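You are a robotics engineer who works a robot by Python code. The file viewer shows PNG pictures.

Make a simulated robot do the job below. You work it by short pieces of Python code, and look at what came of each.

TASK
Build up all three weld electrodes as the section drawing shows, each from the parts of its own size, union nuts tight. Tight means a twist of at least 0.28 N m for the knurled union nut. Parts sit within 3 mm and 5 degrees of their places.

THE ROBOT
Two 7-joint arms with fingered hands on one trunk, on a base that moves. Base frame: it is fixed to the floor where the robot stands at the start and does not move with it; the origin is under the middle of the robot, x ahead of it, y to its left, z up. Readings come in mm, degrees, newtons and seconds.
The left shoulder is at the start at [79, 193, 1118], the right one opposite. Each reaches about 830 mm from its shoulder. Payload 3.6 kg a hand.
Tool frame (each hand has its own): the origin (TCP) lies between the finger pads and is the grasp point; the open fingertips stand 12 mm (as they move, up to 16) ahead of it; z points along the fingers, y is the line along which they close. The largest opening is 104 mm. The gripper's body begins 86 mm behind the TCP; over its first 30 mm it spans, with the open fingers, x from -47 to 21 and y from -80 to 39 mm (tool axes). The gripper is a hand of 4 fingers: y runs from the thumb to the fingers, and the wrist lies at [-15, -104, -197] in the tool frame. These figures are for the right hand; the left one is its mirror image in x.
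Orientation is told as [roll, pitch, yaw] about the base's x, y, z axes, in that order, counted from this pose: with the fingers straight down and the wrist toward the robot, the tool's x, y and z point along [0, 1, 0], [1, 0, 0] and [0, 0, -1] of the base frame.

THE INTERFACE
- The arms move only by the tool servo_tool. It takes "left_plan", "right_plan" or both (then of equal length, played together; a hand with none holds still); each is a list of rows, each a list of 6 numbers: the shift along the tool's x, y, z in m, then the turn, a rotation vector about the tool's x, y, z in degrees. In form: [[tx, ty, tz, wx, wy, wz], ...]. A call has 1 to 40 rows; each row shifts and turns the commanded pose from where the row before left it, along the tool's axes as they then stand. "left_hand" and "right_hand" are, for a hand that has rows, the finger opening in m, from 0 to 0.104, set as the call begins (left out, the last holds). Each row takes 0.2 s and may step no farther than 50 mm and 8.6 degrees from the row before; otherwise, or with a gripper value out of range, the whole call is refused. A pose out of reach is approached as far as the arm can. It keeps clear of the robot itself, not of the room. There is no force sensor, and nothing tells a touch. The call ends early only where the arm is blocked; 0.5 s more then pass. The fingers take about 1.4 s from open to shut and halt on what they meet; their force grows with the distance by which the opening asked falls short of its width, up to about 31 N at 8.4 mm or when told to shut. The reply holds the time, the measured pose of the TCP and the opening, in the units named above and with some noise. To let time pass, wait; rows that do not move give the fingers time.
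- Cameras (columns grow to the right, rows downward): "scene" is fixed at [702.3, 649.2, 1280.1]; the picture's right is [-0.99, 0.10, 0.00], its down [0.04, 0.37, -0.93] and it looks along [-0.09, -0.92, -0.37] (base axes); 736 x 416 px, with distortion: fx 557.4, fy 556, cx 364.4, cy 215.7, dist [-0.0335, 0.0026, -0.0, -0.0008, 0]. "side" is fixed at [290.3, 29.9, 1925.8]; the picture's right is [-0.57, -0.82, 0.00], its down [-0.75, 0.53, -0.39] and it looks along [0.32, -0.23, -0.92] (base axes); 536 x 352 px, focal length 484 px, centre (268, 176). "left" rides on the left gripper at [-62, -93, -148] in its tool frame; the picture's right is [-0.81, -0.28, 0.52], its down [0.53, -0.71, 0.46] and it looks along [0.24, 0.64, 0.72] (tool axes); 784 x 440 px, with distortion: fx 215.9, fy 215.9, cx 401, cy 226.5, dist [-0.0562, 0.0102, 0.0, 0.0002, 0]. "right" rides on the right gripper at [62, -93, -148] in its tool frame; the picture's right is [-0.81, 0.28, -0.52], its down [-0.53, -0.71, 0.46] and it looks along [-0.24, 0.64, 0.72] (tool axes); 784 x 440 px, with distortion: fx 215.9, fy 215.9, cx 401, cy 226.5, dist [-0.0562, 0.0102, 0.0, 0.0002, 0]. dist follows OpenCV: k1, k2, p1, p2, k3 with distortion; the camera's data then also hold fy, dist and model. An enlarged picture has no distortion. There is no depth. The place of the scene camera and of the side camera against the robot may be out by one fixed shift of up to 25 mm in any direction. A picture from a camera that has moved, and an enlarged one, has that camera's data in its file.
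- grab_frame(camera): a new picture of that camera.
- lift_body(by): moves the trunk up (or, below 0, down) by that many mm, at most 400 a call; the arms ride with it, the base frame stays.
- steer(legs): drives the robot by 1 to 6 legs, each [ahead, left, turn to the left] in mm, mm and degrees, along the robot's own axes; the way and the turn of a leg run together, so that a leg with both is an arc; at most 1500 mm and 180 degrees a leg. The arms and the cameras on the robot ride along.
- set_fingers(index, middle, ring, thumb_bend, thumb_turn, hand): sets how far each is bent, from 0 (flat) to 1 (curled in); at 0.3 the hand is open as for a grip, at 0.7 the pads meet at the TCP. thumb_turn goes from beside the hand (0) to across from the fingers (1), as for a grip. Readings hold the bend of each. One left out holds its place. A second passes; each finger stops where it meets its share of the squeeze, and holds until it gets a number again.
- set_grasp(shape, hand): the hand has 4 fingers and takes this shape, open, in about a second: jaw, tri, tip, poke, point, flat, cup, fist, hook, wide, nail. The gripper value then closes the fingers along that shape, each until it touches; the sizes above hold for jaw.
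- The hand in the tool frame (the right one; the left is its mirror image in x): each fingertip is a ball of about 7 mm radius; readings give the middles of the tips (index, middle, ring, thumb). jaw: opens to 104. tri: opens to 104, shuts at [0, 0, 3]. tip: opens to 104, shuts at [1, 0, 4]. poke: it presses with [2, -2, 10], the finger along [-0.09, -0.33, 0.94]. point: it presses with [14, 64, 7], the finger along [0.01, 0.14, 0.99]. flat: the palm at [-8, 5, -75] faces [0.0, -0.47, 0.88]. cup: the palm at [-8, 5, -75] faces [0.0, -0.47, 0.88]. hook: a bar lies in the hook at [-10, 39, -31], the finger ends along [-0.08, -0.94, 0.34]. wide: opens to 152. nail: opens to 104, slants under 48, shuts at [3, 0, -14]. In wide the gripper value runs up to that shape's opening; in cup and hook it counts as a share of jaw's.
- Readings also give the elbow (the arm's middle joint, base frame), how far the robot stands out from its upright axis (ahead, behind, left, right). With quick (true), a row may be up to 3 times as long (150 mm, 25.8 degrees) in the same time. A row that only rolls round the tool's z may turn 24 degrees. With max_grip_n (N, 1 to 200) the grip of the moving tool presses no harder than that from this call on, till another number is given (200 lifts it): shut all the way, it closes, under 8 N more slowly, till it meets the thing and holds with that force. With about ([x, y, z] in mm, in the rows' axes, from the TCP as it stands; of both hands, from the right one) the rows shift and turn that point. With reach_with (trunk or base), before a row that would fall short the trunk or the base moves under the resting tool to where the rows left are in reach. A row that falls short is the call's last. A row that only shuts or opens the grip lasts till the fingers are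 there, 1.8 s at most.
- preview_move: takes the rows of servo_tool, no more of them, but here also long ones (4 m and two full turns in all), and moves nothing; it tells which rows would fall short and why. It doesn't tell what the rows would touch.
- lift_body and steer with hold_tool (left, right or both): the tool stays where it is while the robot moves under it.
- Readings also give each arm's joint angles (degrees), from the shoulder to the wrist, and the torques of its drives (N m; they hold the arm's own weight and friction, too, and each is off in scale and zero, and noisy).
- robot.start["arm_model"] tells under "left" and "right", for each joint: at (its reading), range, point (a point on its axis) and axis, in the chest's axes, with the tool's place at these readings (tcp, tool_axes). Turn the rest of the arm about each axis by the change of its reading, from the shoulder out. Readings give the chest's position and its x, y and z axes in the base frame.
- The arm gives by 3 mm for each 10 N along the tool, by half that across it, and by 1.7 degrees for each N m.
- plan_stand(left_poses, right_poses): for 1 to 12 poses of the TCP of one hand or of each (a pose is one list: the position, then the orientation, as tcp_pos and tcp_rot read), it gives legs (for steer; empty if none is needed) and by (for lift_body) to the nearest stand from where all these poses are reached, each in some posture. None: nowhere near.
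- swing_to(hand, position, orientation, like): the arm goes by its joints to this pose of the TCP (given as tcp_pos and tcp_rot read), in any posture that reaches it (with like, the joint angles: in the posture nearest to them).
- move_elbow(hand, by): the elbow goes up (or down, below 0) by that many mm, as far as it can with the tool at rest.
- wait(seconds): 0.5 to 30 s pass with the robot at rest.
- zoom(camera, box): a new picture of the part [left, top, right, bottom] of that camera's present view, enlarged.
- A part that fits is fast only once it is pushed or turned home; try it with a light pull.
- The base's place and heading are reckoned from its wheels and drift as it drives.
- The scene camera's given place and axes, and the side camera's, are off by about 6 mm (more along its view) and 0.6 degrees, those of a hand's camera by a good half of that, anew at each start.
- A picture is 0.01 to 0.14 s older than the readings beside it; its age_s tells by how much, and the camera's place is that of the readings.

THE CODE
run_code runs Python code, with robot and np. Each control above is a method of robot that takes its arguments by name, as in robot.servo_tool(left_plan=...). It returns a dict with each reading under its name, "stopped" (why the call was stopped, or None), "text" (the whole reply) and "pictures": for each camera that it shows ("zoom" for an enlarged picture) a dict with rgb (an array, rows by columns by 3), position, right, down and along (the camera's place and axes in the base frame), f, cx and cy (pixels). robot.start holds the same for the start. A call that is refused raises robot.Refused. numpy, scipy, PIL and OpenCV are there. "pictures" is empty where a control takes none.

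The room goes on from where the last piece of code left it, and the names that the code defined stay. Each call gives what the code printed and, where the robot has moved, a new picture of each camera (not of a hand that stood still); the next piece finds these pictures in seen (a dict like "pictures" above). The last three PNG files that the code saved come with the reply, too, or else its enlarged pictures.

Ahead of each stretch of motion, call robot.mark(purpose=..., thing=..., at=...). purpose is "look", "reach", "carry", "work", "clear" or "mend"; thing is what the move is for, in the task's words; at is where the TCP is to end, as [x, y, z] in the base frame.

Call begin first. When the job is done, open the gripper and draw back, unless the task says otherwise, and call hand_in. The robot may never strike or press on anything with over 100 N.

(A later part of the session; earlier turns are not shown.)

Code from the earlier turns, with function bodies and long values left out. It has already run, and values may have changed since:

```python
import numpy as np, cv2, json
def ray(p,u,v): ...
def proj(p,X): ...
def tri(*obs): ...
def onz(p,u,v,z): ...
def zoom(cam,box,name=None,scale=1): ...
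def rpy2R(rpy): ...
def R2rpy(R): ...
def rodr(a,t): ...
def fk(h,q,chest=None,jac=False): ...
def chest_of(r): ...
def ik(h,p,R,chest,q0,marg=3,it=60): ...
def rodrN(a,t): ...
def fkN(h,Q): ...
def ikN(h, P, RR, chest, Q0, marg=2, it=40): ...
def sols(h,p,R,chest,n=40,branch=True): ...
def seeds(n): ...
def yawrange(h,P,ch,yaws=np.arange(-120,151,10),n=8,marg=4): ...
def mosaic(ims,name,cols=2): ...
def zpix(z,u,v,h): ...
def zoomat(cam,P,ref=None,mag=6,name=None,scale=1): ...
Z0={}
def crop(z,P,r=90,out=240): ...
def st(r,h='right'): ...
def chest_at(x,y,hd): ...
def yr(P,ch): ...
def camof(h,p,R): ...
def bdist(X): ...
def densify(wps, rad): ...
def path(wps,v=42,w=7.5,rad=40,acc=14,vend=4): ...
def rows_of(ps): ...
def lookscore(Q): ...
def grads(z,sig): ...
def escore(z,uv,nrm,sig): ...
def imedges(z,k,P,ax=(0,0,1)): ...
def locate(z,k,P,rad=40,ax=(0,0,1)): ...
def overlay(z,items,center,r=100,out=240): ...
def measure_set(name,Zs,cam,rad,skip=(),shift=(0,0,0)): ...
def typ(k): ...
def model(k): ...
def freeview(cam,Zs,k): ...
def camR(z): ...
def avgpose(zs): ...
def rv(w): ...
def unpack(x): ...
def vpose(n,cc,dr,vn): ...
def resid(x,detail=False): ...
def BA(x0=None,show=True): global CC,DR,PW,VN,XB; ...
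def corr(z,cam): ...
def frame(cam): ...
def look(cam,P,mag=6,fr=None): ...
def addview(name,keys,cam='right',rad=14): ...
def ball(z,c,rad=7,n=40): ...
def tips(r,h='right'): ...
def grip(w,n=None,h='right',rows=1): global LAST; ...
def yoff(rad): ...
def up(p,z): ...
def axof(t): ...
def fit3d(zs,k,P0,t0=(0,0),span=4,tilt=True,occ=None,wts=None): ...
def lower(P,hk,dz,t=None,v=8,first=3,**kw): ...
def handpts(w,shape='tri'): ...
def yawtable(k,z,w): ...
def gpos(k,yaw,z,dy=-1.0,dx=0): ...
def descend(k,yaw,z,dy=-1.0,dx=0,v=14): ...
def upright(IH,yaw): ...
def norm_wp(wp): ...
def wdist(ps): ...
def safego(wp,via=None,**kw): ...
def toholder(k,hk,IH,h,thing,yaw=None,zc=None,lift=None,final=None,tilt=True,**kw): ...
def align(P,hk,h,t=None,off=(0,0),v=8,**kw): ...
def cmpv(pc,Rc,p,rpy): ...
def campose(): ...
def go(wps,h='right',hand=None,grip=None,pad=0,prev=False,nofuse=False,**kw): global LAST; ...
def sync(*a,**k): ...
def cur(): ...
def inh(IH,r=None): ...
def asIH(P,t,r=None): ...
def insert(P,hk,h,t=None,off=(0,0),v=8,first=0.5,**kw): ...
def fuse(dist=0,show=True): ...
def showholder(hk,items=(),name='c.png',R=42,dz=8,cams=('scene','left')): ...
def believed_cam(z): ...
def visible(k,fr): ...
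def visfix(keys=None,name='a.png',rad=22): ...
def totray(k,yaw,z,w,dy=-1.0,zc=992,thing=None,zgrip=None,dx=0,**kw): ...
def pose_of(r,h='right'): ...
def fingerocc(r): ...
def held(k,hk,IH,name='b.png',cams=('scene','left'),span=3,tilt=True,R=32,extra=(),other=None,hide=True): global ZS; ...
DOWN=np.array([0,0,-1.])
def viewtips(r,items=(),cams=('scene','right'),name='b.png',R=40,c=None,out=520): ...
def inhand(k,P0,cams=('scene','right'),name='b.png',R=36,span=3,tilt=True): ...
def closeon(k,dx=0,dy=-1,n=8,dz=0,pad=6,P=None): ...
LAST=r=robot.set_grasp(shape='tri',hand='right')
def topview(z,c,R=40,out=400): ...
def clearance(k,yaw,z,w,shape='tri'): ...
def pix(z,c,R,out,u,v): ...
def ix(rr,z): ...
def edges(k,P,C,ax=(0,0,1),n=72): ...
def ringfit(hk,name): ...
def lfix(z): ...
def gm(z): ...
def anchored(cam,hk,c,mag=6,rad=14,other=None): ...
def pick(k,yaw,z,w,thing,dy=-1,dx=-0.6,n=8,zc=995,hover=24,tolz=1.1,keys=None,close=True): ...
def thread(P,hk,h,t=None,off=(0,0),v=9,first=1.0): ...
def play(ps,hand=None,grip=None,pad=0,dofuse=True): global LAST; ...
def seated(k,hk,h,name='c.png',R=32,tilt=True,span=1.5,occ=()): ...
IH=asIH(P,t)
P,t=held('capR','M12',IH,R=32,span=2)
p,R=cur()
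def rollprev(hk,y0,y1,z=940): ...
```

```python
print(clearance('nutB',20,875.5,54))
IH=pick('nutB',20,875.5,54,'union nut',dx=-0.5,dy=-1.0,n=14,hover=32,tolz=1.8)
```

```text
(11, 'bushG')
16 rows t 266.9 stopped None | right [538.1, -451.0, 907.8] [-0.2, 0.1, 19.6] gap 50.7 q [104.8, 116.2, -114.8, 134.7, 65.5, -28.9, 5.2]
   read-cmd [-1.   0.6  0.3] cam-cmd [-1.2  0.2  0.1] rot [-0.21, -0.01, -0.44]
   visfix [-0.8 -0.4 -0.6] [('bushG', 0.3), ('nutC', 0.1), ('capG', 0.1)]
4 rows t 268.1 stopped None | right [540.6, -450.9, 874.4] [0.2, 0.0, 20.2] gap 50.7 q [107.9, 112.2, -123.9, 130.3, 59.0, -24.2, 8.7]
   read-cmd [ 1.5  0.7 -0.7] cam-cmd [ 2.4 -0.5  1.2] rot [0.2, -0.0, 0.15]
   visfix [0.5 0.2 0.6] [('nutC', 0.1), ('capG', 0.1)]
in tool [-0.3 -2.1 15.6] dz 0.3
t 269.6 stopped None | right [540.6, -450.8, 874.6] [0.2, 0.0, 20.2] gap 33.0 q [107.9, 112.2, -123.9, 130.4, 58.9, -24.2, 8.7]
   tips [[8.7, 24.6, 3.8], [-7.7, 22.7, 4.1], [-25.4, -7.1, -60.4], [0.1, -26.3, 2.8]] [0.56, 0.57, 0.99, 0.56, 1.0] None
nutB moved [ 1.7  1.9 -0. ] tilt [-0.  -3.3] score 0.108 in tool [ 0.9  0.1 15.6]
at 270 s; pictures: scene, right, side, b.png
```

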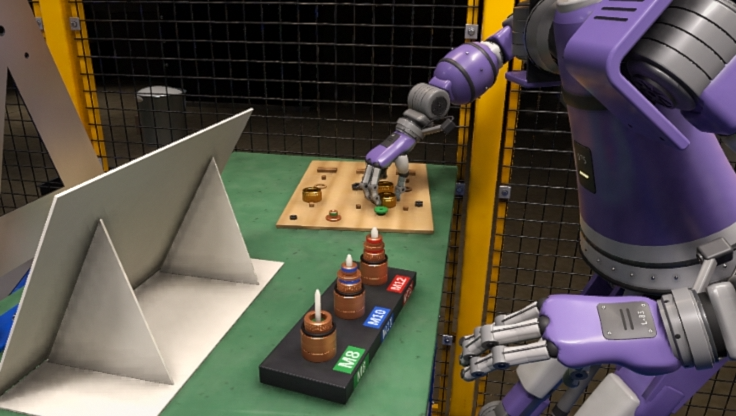

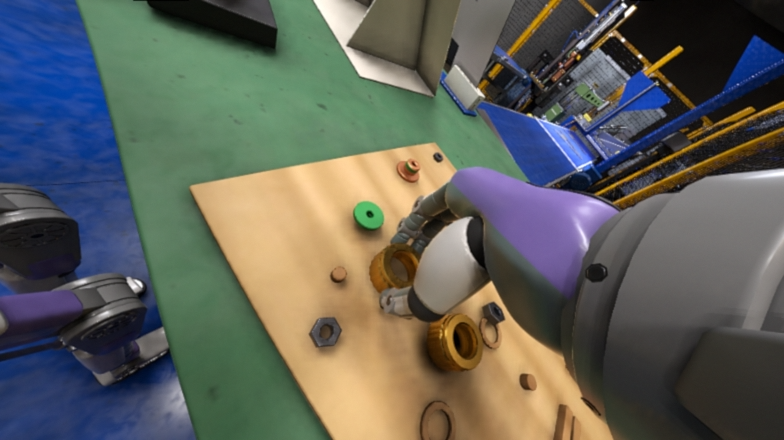

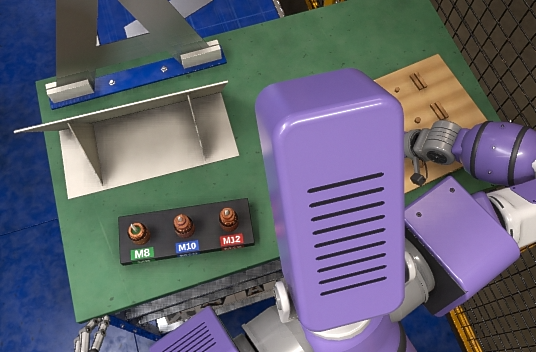

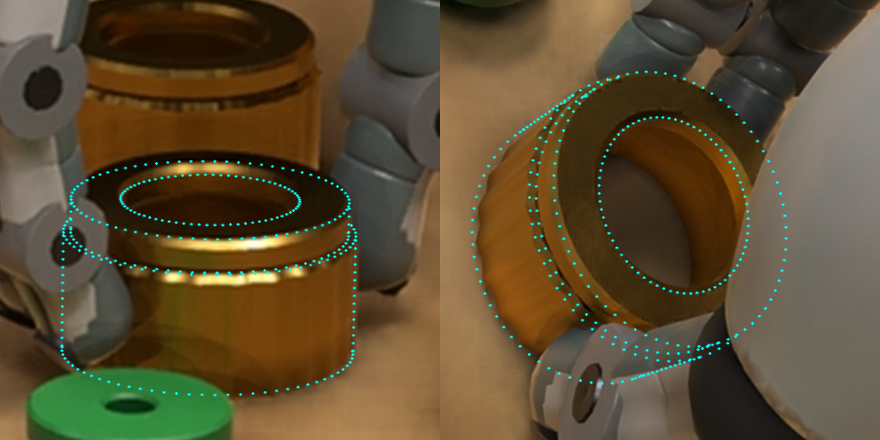

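```python
PROF={'nut':np.array([(16.5,0),(20.4,0),(21.3,0.9),(21.3,17.9),(20.3,18.8),(20.2,18.8),(20.2,22.7),(19.2,23.7),(13.7,23.7),(12.7,22.7),(12.7,18.8),(16.5,18.8)])}
PUSE={'nut':[2,3,6,7,8,9,1]}
def profmask(pr):
    m=np.zeros((400,300),np.uint8);cv2.fillPoly(m,[np.round(pr*10+[0,50]).astype(np.int32)],1);return cv2.erode(m,np.ones((3,3),np.uint8))
PM={k:profmask(v) for k,v in PROF.items()}
_edges3=edges
def edges(k,P,C,ax=(0,0,1),n=90):
    if k[:3] not in PROF: return _edges3(k,P,C,ax)
    pr=PROF[k[:3]];ax=np.array(ax,float);ax/=np.linalg.norm(ax);e1=np.cross([0,1,0],ax);e1/=np.linalg.norm(e1);Rm=np.array([e1,np.cross(ax,e1),ax]).T
    c=Rm.T@(C-P);th=np.linspace(0,2*np.pi,n,endpoint=False);cs=np.c_[np.cos(th),np.sin(th),0*th];tn=np.c_[-np.sin(th),np.cos(th),0*th];pts=[];tg=[]
    for i in PUSE[k[:3]]: pts.append(cs*pr[i,0]+[0,0,pr[i,1]]);tg.append(tn)
    for (r0,z0),(r1,z1) in zip(pr[:-1],pr[1:]):
        if abs(r0-r1)<.01 and z1>z0+2:
            a=np.arctan2(c[1],c[0]);b=np.arccos(r0/np.hypot(c[0],c[1]));zs=np.arange(z0+.3,z1,.5)
            for t in(a+b,a-b): pts.append(np.c_[0*zs+r0*np.cos(t),0*zs+r0*np.sin(t),zs]);tg.append(np.tile([0,0,1.],(len(zs),1)))
    X=np.concatenate(pts);T=np.concatenate(tg);d=c-X;d/=np.linalg.norm(d,axis=1)[:,None];s=np.arange(.3,60,.4);Y=X[:,None]+d[:,None]*s[None,:,None]
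    hid=PM[k[:3]][np.clip(np.round(Y[...,2]*10+50),0,399).astype(int),np.clip(np.round(np.hypot(Y[...,0],Y[...,1])*10),0,299).astype(int)].any(1)
    return P+X[~hid]@Rm.T,T[~hid]@Rm.T
for k in('nutA','nutC'):
    zs=[corr(Z0['scene',k],'scene'),corr(Z0['side',k],'side')];P,t,s=fit3d(zs,k,PW[k],span=1.5);print(k,(P-PW[k]).round(2).tolist(),t,s)
IH=(np.array([0.3,-0.3,15.5]),DOWN)
r=toholder('nutB','M10',IH,42,'union nut',final=-3,zc=1000,lift=930,tilt=False,yaw=100);print(r['right_fingertips'])
P,t=held('nutB','M10',IH,R=44,span=5)
```

```text
nutA [-0.0, 0.07, 0.48] [-0.1  0.4] 0.2231018750380943
nutC [0.02, 0.19, 0.49] [-0.1  0.3] 0.20297111807082693
17 rows t 273.4 stopped None | right [656.7, 5.9, 987.3] [0.0, 0.0, 100.3] gap 34.7 q [109.5, 22.0, -94.7, 101.3, 102.2, -50.7, -26.8]
   read-cmd [1.2 0.2 0.8] cam-cmd [-0.8  0.5  2.7] rot [0.1, -0.05, 0.24]
[[8.7, 24.6, 3.8], [-9.4, 23.4, 4.5], [-25.0, -4.0, -66.4], [0.1, -26.3, 2.8]]
nutB rel holder [-0.7, -0.97, 45.24] tilt [-0.6  0.8] score 0.123 in tool [ 1.4 -1.4 13.8] ['', ([-0.1, 0.1], 0.97)]
at 273 s; pictures: scene, right, side, b.png
```

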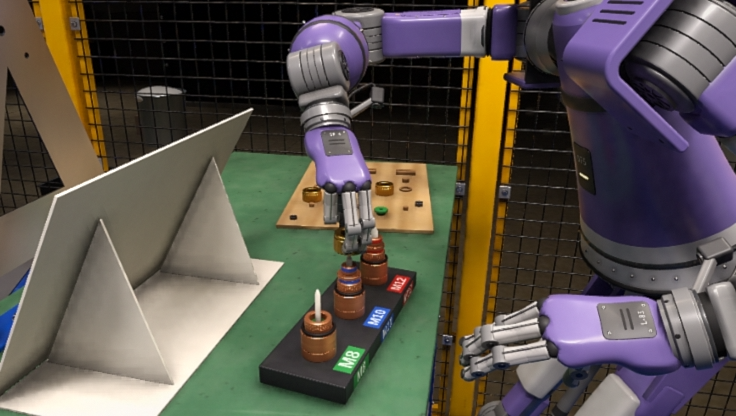

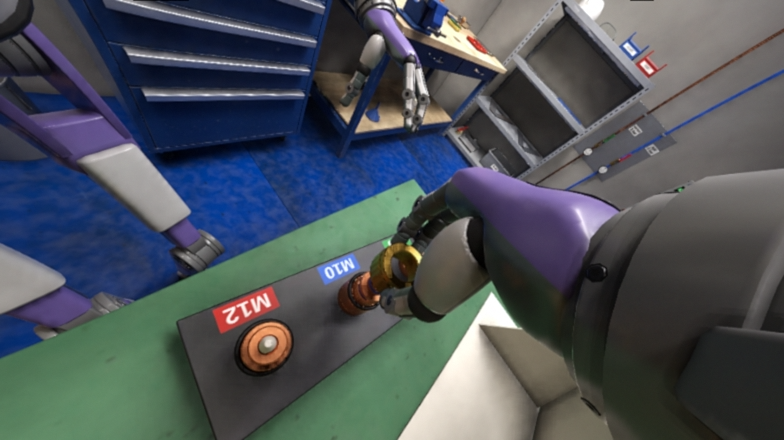

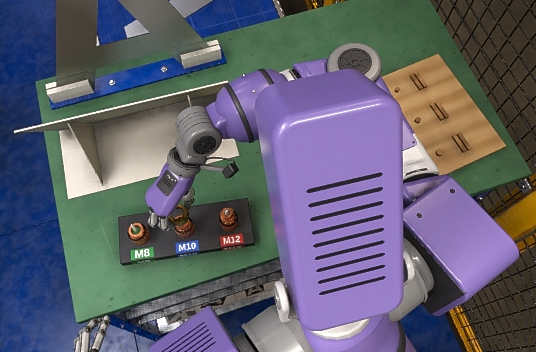

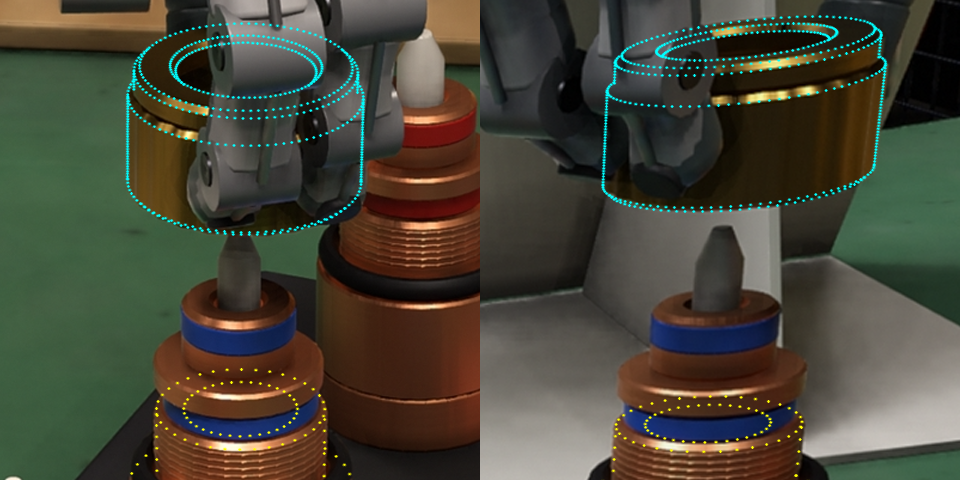

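```python
IH=asIH(P,t)
r=thread(P,'M10',14,None,first=4,v=12)
P,t=held('nutB','M10',IH,R=36,span=2);IH=asIH(P,t)
```

```text
8 rows t 275.4 stopped None | right [654.3, 8.3, 954.8] [-0.1, 0.0, 100.3] gap 32.7 q [105.9, 21.3, -96.3, 100.0, 99.1, -48.5, -27.7]
   read-cmd [-2.1  1.3 -2. ] cam-cmd [-2.6  0.6 -0.7] rot [0.02, -0.06, 0.07]
nutB rel holder [0.19, 1.13, 12.09] tilt [-1.8 -0.2] score 0.118 in tool [-0.1 -1.1 15. ] ['', ([0.3, 0.0], 0.96)]
at 275 s; pictures: scene, right, side, b.png
```

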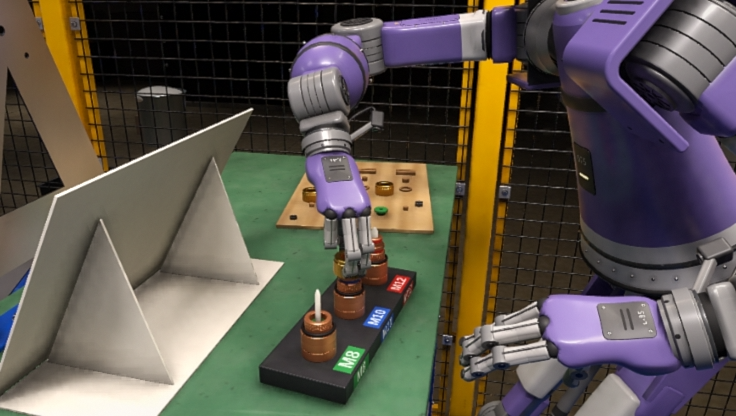

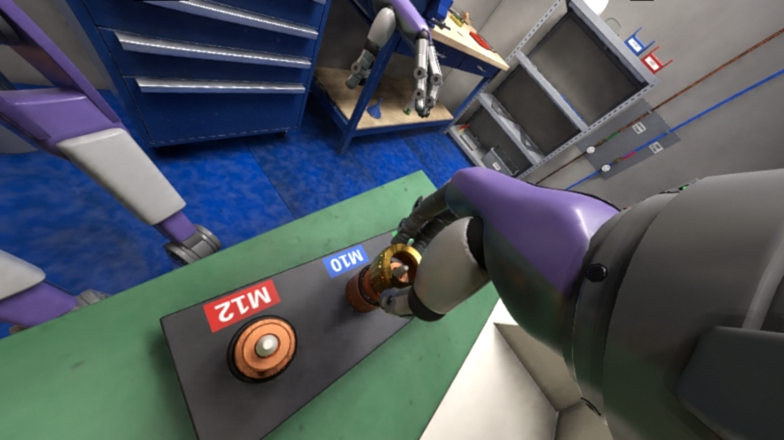

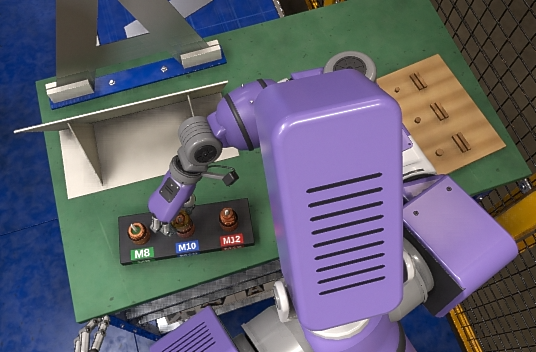

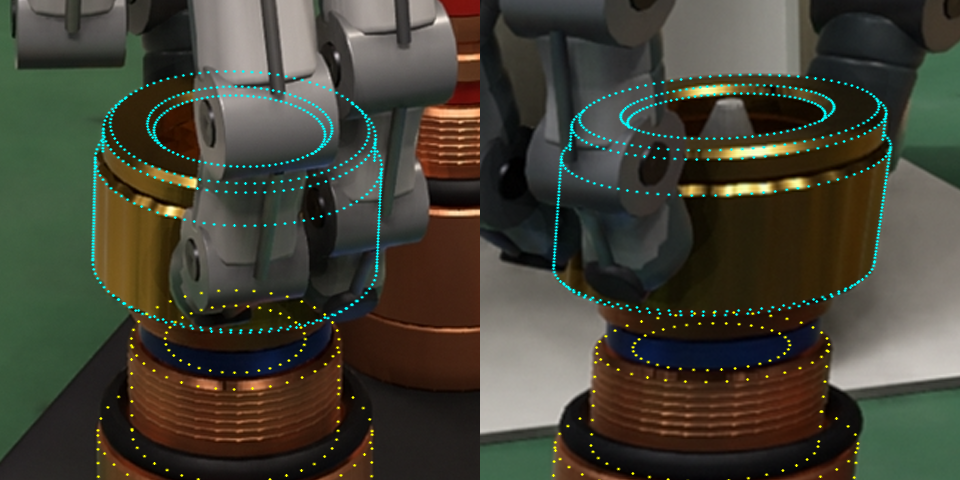

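```python
r=thread(P,'M10',2.5,t*0.5,first=0.3,v=4,off=(0.2,0))
P,t=held('nutB','M10',IH,R=36,span=2.5);IH=asIH(P,t);print(r['right_fingertips'],r['right_joint torques'])
```

```text
4 rows t 276.6 stopped None | right [655.9, 7.5, 946.0] [0.7, -0.3, 100.2] gap 32.7 q [104.6, 21.4, -96.3, 99.0, 99.4, -48.5, -29.2]
   read-cmd [ 0.5  1.1 -0.5] cam-cmd [-0.9  0.5 -0.6] rot [0.24, -0.1, 0.01]
nutB rel holder [0.12, -0.35, 2.7] tilt [-0.9 -0.2] score 0.113 in tool [ 0.  -1.8 14.6] ['', ([0.2, 0.1], 0.96)]
[[8.7, 24.6, 3.8], [-9.4, 23.4, 4.5], [-25.0, -4.0, -66.4], [0.1, -26.3, 2.8]] [14.66, -0.23, 7.76, 1.09, 0.32, 0.76, -0.02]
at 277 s; pictures: scene, right, side, b.png
```

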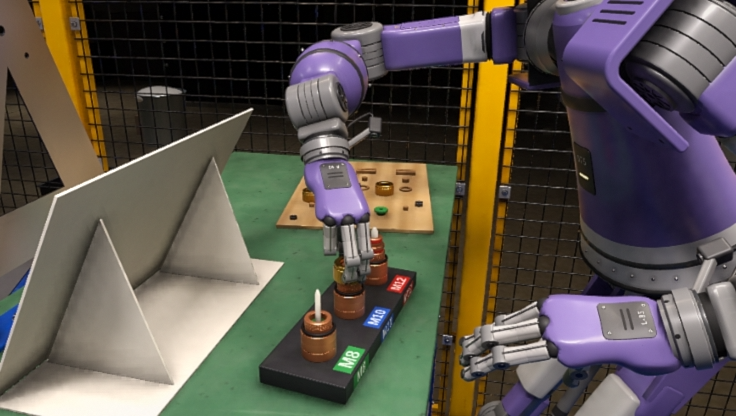

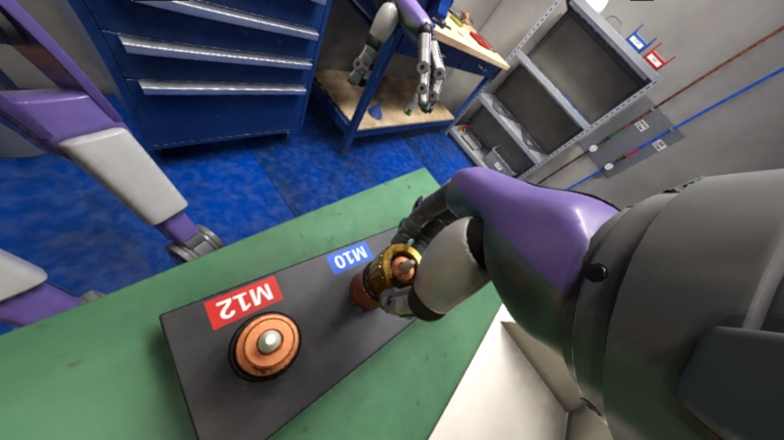

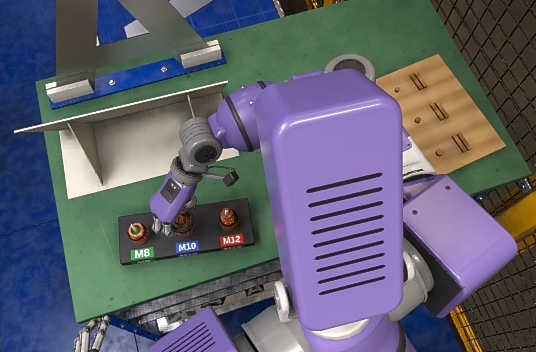

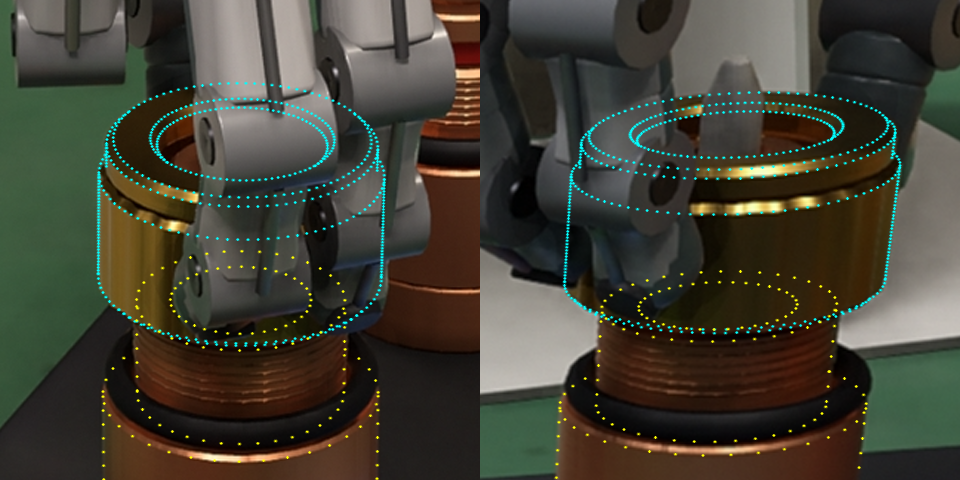

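```python
r=insert(P,'M10',-4,first=0.8,v=3)
P,t=held('nutB','M10',IH,R=36,span=4);print(r['right_fingertips'],r['right_joint torques'])
```

```text
3 rows t 277.5 stopped None | right [655.8, 7.4, 938.7] [0.7, -0.3, 100.2] gap 32.3 q [103.8, 21.2, -96.5, 98.6, 98.9, -48.1, -29.4]
   read-cmd [ 0.6  0.4 -0.9] cam-cmd [-1.3  0.4 -0.2] rot [0.12, -0.04, -0.07]
nutB rel holder [0.06, -0.2, -3.9] tilt [0.  0.4] score 0.097 in tool [-0.1 -2.1 14.3] ['', ([0.4, 0.2], 0.95)]
[[8.7, 24.6, 3.8], [-9.4, 23.4, 4.5], [-25.0, -4.0, -66.4], [-1.3, -26.7, 2.6]] [14.43, -0.93, 7.2, 1.31, 0.43, 0.54, 0.03]
at 278 s; pictures: scene, right, side, b.png
```

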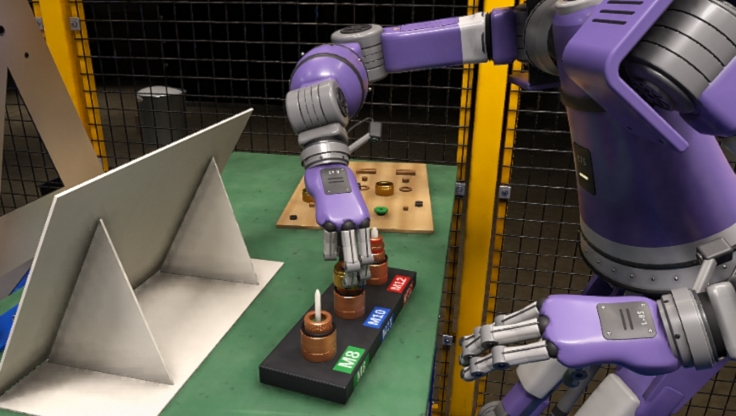

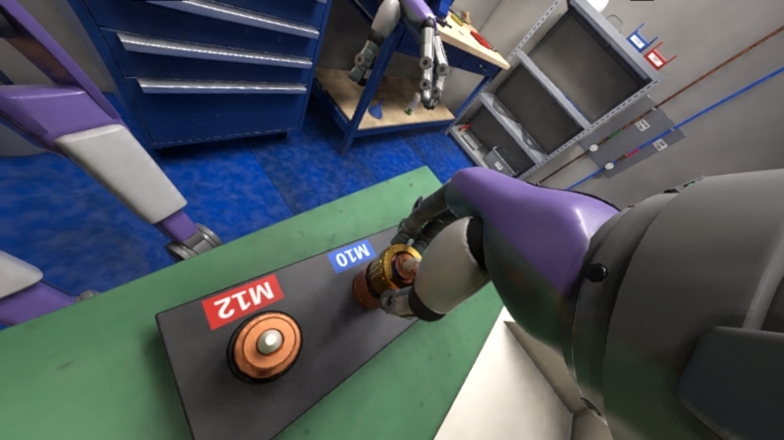

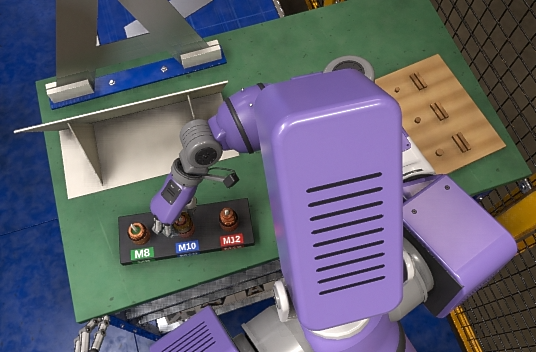

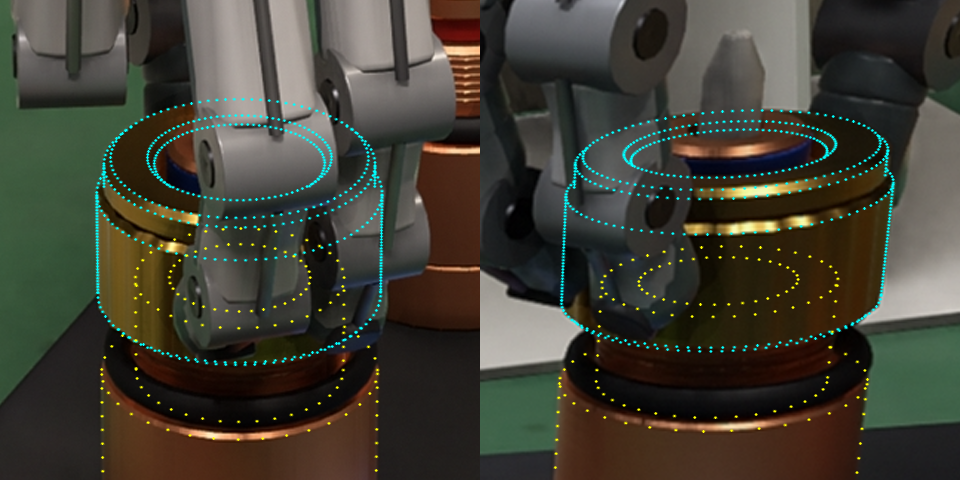

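```python
import inspect
print(cur())
print(LAST.keys())
print(PW)
```

```text
(array([655.1,   7.2, 939.4]), array([[-1. , -0.2, -0. ],
       [-0.2,  1. ,  0. ],
       [ 0. ,  0. , -1. ]]))
dict_keys(['stopped', 'text', 'time', 'left_tcp_pos', 'left_tcp_rot', 'left_finger_gap', 'left_shape', 'left_bend', 'left_fingertips', 'left_joint angles', 'left_joint torques', 'left_elbow', 'right_tcp_pos', 'right_tcp_rot', 'right_finger_gap', 'right_shape', 'right_bend', 'right_fingertips', 'right_joint angles', 'right_joint torques', 'right_elbow', "right joints allow a turn about the tool's z of", 'trunk travel left (down, up)', 'robot x, y, heading', 'stands out', 'chest position', 'chest axes', 'pictures'])
{'hex8': array([ 737.8, -387.1,  860.2]), 'capG': array([ 657.4, -381.8,  860.2]), 'nutA': array([ 698.4, -496.7,  860.2]), 'bushR': array([ 624.3, -484.4,  860.2]), 'or3': array([ 656.7, -707.4,  871.6]), 'spr3': array([ 630.9, -761.9,  860.2]), 'pinR': array([ 592.9, -768. ,  860.2]), 'pinB': array([ 544.1, -760.3,  860.2]), 'spr2': array([ 491.8, -754.8,  860.2]), 'or2': array([ 558.9, -689.7,  871.4]), 'capB': array([ 641.2, -643.1,  860.2]), 'pinG': array([ 599.6, -599.6,  860.2]), 'bushB': array([ 539. , -604.7,  860.2]), 'bushG': array([ 558.6, -399.5,  860.2]), 'nutB': array([ 538.4, -452.4,  860.2]), 'nutC': array([ 533.8, -527.1,  860.2]), 'hex10': array([ 470.2, -443.8,  860.2]), 'spr1': array([ 528.6, -340.8,  860.2]), 'or1': array([ 459.4, -672.9,  871.6]), 'capR': array([ 454.1, -577.2,  860.2]), 'M8': array([699.2,  95.1, 929. ]), 'M10': array([655.3,   5.3, 929. ]), 'M12': array([611.3, -84.5, 929. ])}
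at 278 s; pictures: none, as the robot has not moved
```

```python
print(LAST['text'])
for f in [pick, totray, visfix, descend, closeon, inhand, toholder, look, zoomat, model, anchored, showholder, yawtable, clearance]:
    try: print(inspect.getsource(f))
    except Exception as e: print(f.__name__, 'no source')
P,t=held('nutB','M10',IH)
```

```text
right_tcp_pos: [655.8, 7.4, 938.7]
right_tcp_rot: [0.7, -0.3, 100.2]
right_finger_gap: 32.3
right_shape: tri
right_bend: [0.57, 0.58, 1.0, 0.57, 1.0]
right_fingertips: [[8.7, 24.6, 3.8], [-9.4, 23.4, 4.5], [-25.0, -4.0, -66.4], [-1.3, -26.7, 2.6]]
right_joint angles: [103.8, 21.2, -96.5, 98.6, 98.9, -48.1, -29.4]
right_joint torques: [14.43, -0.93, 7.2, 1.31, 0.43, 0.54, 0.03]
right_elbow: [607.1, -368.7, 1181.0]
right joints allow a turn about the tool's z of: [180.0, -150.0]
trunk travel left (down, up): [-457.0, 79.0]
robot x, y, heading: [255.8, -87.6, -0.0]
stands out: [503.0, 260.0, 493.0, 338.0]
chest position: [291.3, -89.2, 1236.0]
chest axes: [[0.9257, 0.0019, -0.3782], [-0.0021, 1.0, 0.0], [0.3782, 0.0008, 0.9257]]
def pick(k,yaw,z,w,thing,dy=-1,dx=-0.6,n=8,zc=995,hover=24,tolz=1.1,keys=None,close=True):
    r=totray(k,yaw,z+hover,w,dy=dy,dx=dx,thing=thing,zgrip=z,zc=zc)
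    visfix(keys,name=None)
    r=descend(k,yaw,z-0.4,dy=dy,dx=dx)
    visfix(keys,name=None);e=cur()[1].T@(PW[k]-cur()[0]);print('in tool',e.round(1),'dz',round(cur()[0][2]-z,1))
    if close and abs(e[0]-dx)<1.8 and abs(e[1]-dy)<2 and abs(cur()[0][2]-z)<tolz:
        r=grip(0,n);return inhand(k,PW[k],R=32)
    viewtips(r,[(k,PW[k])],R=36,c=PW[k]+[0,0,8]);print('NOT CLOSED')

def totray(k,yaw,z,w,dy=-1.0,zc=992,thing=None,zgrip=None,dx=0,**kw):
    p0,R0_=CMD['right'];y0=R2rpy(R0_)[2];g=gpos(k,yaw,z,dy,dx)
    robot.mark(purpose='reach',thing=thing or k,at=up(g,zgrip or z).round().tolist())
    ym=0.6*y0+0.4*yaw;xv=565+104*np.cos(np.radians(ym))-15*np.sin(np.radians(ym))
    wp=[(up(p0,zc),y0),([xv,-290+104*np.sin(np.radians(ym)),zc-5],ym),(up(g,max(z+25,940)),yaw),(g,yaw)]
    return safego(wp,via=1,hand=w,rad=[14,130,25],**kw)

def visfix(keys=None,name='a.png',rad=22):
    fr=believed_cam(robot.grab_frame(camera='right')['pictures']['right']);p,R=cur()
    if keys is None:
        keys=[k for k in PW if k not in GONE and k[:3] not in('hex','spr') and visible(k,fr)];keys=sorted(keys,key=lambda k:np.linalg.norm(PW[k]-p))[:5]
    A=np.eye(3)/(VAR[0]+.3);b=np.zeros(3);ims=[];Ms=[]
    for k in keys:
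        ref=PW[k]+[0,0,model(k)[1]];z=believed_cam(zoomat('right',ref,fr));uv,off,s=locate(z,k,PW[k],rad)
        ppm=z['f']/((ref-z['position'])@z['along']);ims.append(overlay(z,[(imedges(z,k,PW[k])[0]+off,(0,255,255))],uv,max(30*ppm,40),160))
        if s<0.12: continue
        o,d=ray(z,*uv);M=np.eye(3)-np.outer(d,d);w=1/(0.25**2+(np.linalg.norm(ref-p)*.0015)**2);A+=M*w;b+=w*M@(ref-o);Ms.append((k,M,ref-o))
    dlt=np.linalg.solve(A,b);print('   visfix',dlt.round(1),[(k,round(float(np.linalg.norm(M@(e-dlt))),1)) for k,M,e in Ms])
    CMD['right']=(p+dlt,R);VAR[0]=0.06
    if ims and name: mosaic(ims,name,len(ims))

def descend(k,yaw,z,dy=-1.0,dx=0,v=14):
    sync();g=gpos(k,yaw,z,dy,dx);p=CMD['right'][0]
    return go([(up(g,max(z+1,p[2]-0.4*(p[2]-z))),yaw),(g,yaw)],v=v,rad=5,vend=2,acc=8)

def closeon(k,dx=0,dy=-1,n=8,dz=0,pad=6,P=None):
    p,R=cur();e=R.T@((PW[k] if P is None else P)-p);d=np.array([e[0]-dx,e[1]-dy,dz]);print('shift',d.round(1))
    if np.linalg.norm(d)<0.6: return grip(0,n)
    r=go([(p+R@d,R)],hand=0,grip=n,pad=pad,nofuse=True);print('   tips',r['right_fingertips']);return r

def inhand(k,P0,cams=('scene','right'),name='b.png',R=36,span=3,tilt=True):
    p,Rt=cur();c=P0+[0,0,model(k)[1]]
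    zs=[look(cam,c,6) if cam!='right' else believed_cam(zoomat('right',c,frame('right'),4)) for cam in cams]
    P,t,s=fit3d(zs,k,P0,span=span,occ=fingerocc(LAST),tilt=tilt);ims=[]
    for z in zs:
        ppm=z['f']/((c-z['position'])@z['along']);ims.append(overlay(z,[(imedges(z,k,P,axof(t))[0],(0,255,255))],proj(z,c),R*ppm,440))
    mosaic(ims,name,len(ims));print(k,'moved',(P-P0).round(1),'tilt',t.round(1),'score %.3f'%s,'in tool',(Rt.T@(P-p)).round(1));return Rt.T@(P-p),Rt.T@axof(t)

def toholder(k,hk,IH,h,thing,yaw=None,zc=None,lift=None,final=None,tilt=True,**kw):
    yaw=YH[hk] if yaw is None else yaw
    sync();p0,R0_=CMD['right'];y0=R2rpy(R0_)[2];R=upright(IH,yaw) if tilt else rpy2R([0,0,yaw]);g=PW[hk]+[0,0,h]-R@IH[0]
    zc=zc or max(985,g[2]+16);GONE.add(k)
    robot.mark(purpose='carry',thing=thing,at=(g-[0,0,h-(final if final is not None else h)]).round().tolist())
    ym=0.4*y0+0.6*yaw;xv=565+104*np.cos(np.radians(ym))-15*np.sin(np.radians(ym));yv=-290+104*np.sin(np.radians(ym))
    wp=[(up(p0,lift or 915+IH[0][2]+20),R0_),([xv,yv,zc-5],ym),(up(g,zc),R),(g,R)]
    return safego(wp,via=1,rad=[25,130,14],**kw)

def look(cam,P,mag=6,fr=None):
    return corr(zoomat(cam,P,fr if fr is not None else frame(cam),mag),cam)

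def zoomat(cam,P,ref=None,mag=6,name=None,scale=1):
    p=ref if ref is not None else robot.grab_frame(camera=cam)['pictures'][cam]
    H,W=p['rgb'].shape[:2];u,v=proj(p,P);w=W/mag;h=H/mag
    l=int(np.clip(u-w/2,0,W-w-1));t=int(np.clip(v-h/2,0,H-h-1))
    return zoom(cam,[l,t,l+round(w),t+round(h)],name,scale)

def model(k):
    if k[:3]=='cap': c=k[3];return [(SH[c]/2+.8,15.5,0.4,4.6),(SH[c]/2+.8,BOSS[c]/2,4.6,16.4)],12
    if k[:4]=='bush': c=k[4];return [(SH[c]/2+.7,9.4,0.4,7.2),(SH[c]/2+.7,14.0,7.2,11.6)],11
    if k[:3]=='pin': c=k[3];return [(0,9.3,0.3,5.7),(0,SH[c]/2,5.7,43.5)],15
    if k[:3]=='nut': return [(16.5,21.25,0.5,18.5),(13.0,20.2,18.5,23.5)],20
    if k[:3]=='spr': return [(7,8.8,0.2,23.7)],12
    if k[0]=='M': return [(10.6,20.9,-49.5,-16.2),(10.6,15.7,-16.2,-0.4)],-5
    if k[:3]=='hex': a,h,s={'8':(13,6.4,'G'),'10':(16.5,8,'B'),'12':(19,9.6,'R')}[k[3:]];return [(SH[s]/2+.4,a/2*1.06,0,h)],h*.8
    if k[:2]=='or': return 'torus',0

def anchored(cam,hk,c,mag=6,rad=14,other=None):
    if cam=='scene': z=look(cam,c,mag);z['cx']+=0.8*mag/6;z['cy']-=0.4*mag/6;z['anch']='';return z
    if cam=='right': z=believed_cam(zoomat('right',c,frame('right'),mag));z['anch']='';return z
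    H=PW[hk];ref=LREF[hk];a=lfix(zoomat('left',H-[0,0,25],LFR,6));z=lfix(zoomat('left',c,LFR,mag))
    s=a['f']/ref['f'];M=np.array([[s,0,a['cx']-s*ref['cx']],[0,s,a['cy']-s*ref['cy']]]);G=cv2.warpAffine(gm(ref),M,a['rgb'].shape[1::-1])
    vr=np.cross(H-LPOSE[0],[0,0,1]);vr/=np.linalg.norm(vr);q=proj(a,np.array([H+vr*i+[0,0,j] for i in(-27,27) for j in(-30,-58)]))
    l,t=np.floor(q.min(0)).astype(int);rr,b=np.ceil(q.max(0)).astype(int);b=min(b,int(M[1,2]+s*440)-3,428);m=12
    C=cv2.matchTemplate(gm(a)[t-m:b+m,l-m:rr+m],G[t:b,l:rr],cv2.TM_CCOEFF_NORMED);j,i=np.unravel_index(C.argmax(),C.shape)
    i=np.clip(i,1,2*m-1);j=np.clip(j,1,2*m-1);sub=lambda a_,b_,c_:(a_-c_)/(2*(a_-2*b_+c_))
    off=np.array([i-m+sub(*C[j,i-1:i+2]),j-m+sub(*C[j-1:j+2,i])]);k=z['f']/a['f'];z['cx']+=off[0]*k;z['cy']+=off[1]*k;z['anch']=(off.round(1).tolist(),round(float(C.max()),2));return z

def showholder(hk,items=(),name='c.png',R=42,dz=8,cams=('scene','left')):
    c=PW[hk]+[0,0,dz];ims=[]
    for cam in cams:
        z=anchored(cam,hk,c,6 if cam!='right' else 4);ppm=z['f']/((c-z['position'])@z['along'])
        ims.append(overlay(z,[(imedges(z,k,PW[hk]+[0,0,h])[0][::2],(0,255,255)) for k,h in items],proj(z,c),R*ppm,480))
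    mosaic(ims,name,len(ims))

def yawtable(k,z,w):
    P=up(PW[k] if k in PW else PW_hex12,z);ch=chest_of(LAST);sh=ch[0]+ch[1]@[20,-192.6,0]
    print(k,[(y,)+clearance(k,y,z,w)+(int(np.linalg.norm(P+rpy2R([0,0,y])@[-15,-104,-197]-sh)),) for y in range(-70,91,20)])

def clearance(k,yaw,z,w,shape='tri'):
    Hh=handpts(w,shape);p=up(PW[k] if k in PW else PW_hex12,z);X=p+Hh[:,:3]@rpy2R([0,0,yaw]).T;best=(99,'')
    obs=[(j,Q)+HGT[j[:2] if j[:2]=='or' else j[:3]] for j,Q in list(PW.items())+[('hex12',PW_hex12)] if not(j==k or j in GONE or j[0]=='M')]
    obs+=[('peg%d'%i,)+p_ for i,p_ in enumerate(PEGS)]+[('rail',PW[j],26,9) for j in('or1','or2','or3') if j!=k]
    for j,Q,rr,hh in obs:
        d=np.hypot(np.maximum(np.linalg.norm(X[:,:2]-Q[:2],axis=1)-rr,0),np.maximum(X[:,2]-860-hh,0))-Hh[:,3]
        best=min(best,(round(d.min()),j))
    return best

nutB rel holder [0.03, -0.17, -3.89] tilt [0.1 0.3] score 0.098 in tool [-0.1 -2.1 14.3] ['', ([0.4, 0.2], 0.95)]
at 278 s; pictures: b.png
```

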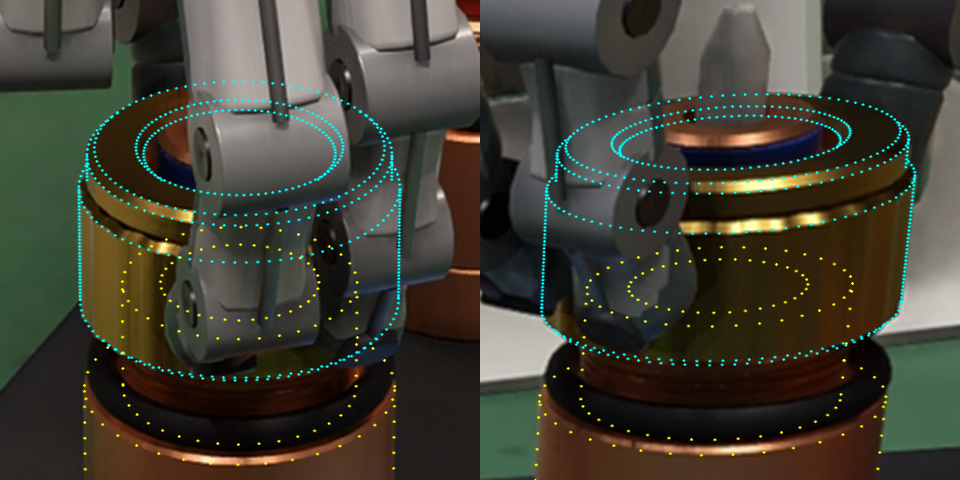

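View /tmp/drawing.png

```text
The path /tmp/drawing.png does not exist. Please provide a valid path.
```

```python
import os,glob
print(os.getcwd(), sorted(glob.glob('*.png'))[:60])
from PIL import Image
im=Image.open('drawing.png');print(im.size);im.save('d2.png')
```

```text
/workdir/runs/start0 ['a.png', 'b.png', 'c.png', 'drawing.png']
(1640, 1160)
at 278 s; pictures: d2.png
```

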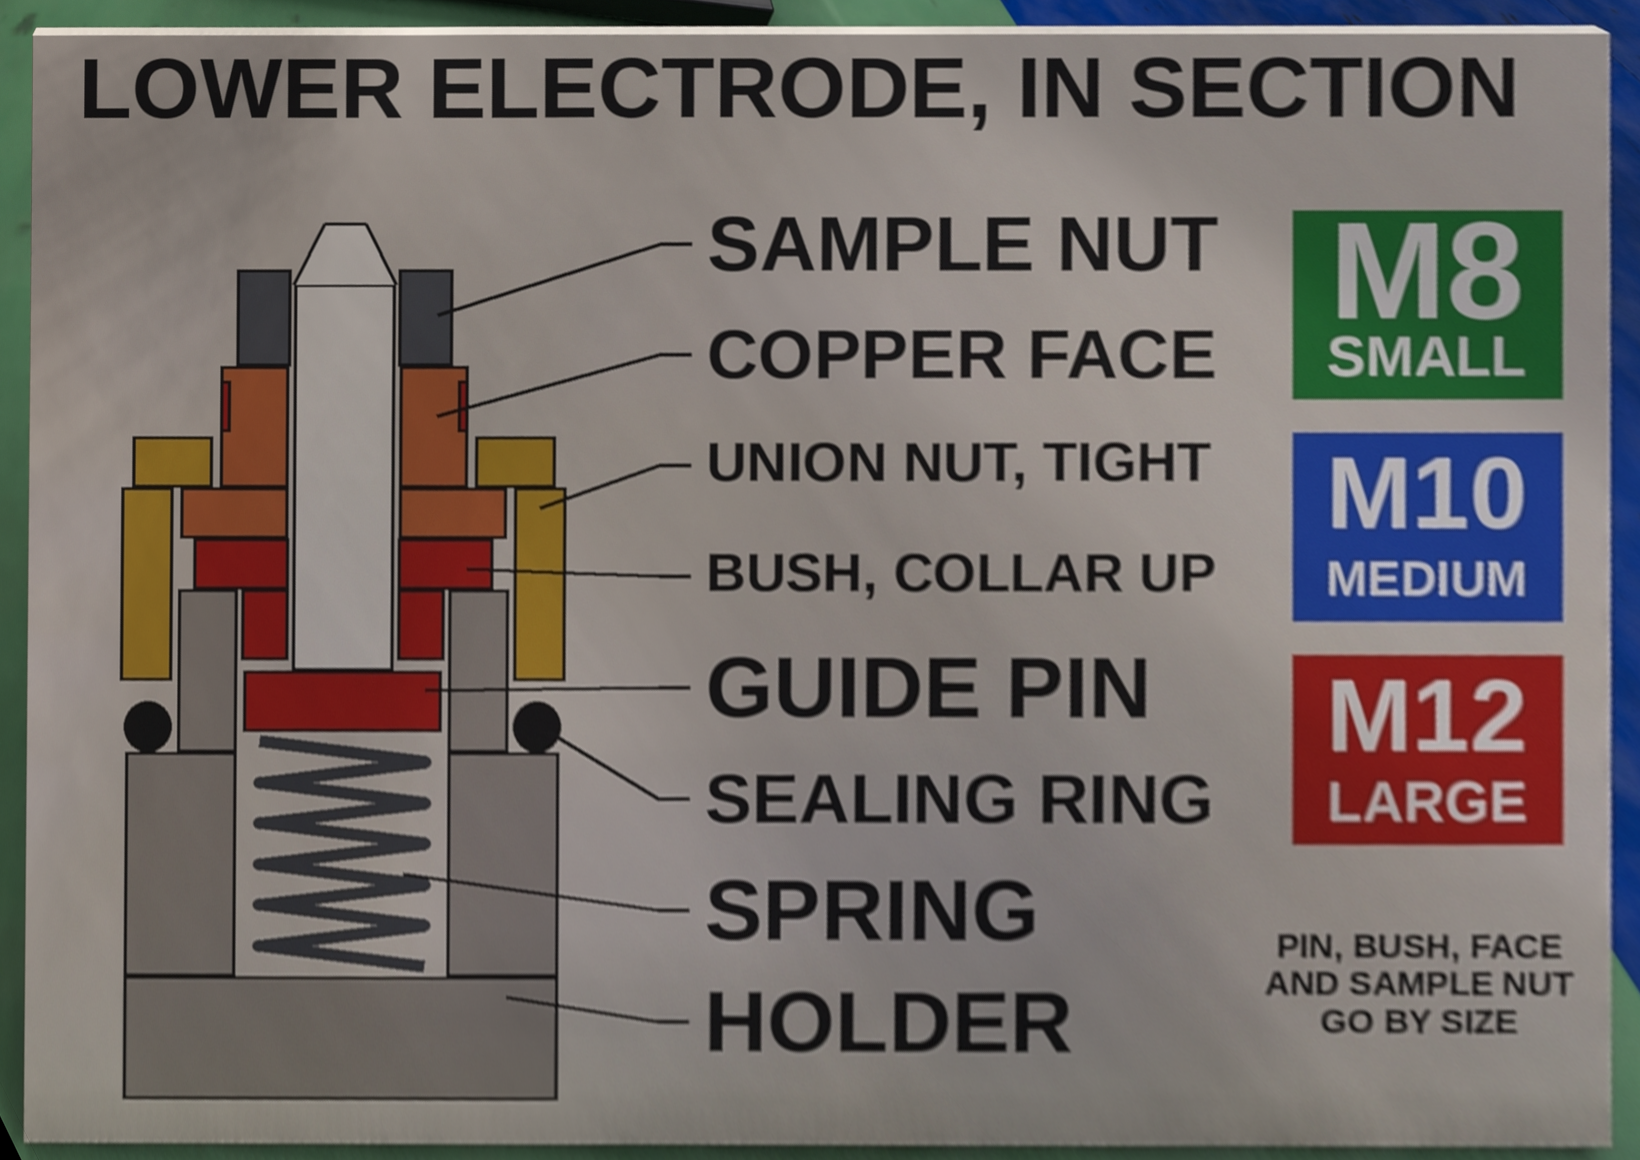

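```python
robot.mark(purpose='work',thing='union nut M10',at=[655,7,936])
r=insert(P,'M10',-6.4,v=3)
print(r['right_joint torques'],r['right_fingertips'])
P,t=held('nutB','M10',IH)
```

```text
2 rows t 278.3 stopped None | right [656.1, 7.2, 939.0] [0.7, -0.3, 100.2] gap 32.3 q [105.0, 21.0, -97.8, 98.5, 99.9, -47.0, -29.6]
   read-cmd [ 1.  -0.1  2.1] cam-cmd [-0.8 -0.8  2.1] rot [0.06, -0.11, -0.1]
[12.92, -0.37, 5.42, 1.48, 0.26, 0.46, -0.07] [[8.7, 24.6, 3.8], [-9.4, 23.4, 4.5], [-25.0, -4.0, -66.4], [-1.3, -26.7, 2.6]]
nutB rel holder [0.04, -0.16, -3.91] tilt [0.1 0.2] score 0.097 in tool [-0.  -2.1 12.4] ['', ([-1.3, -0.8], 0.95)]
at 278 s; pictures: scene, side, b.png
```

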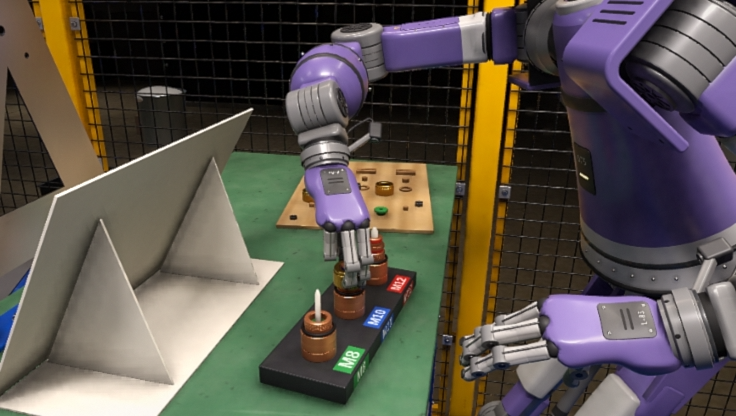

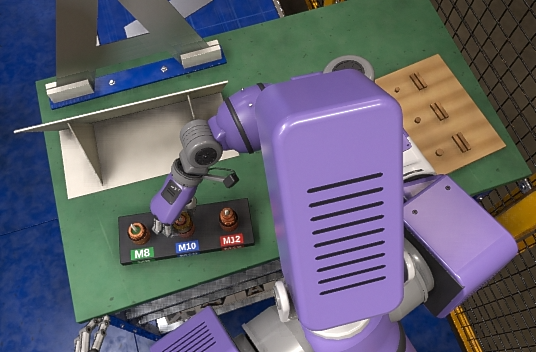

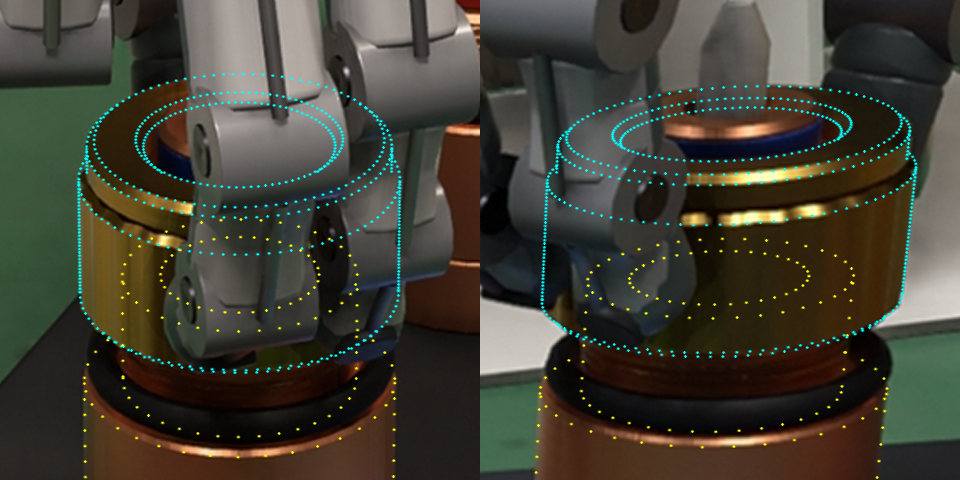

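```python
def turnpath(deg,c_tool,dz=0,w=8.4,ramp=(3,6),tail=(6,3),p0=None):
    p,R=p0 or cur();c=p+R@np.array(c_tool);n=int(np.ceil((abs(deg)-sum(ramp)-sum(tail))/w))
    st_=np.r_[ramp,[(abs(deg)-sum(ramp)-sum(tail))/n]*n,tail];a=np.r_[0,np.cumsum(st_)]*np.sign(deg)
    return [(c+rv([0,0,x])@(p-c)+[0,0,dz*x/deg],rv([0,0,x])@R) for x in a]
def readings(n=8):
    A=[]
    for i in range(n):
        r=robot.grab_frame(camera='side')
        if 'right_joint torques' not in r: print(r.keys());return None
        A.append(r['right_joint torques'])
    return np.array(A)
print(readings(5))
ps=turnpath(-155,[0,-2.1,14.3],dz=-0.5)
print(R2rpy(ps[-1][1]),ps[-1][0]);print(robot.preview_move(right_plan=rows_of(ps))['text'])
```

```text
dict_keys(['stopped', 'text', 'taken', 'pictures'])
None
[  0.7  -0.3 -54.8] [656.3   3.4 937. ]
every row is in reach
right fingertips at the last pose, as now bent (base frame): [[678.0, -11.0, 933.0], [663.0, -20.0, 933.0], [633.0, -7.0, 1002.0], [641.0, 25.0, 934.0]]
at 278 s; pictures: scene, side
```

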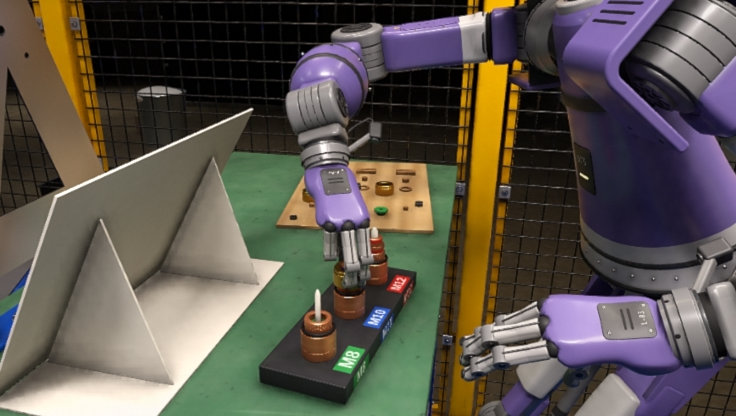

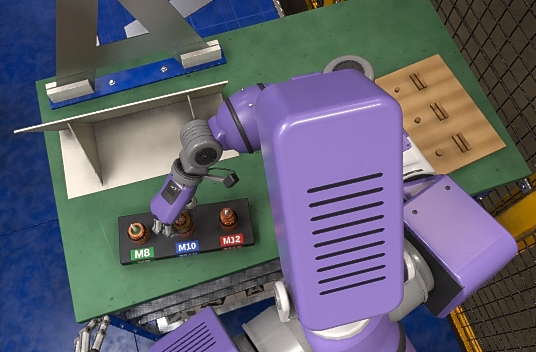

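```python
robot.mark(purpose='work',thing='union nut M10',at=[656,3,937])
r=play(ps,dofuse=False)
print(r['right_joint torques'],r['right_fingertips'],cur()[0],campose()[0])
def nuth(hk,h,name='b.png',occ=True):
    H=PW[hk];c=H+[0,0,h+8];zs=[anchored(cam,hk,c) for cam in('scene','left')]
    oc=fingerocc(LAST) if occ else None
    P,t,s=fit3d(zs,'nutB',H+[0,0,h],span=1.5,tilt=True,occ=oc);print('nut on',hk,(P-H).round(2).tolist(),'tilt',t.round(1),round(s,3),zs[1]['anch'])
    if name: mosaic([overlay(z,[(imedges(z,'nutB',P,axof(t))[0][::3],(0,255,255)),(imedges(z,hk,H)[0][::4],(255,255,0))],proj(z,c),34*z['f']/((c-z['position'])@z['along']),520) for z in zs],name)
    return P,t
P,t=nuth('M10',-5)
```

```text
21 rows t 283.0 stopped None | right [655.9, 5.0, 938.0] [0.5, -0.1, -54.7] gap 33.1 q [104.5, -9.0, -99.9, 91.1, 65.9, -115.2, 153.8]
[12.17, 0.74, 4.8, 0.05, -0.51, -0.86, 0.02] [[8.9, 22.4, 4.1], [-8.4, 21.8, 3.3], [-25.0, -4.0, -66.4], [-0.2, -26.6, 2.8]] [656.3   3.4 937. ] [656.    3.8 938.7]
nut on M10 [0.09, -0.37, -4.63] tilt [0.1 0.4] 0.117 ([0.0, -0.7], 0.94)
at 283 s; pictures: scene, right, side, b.png
```

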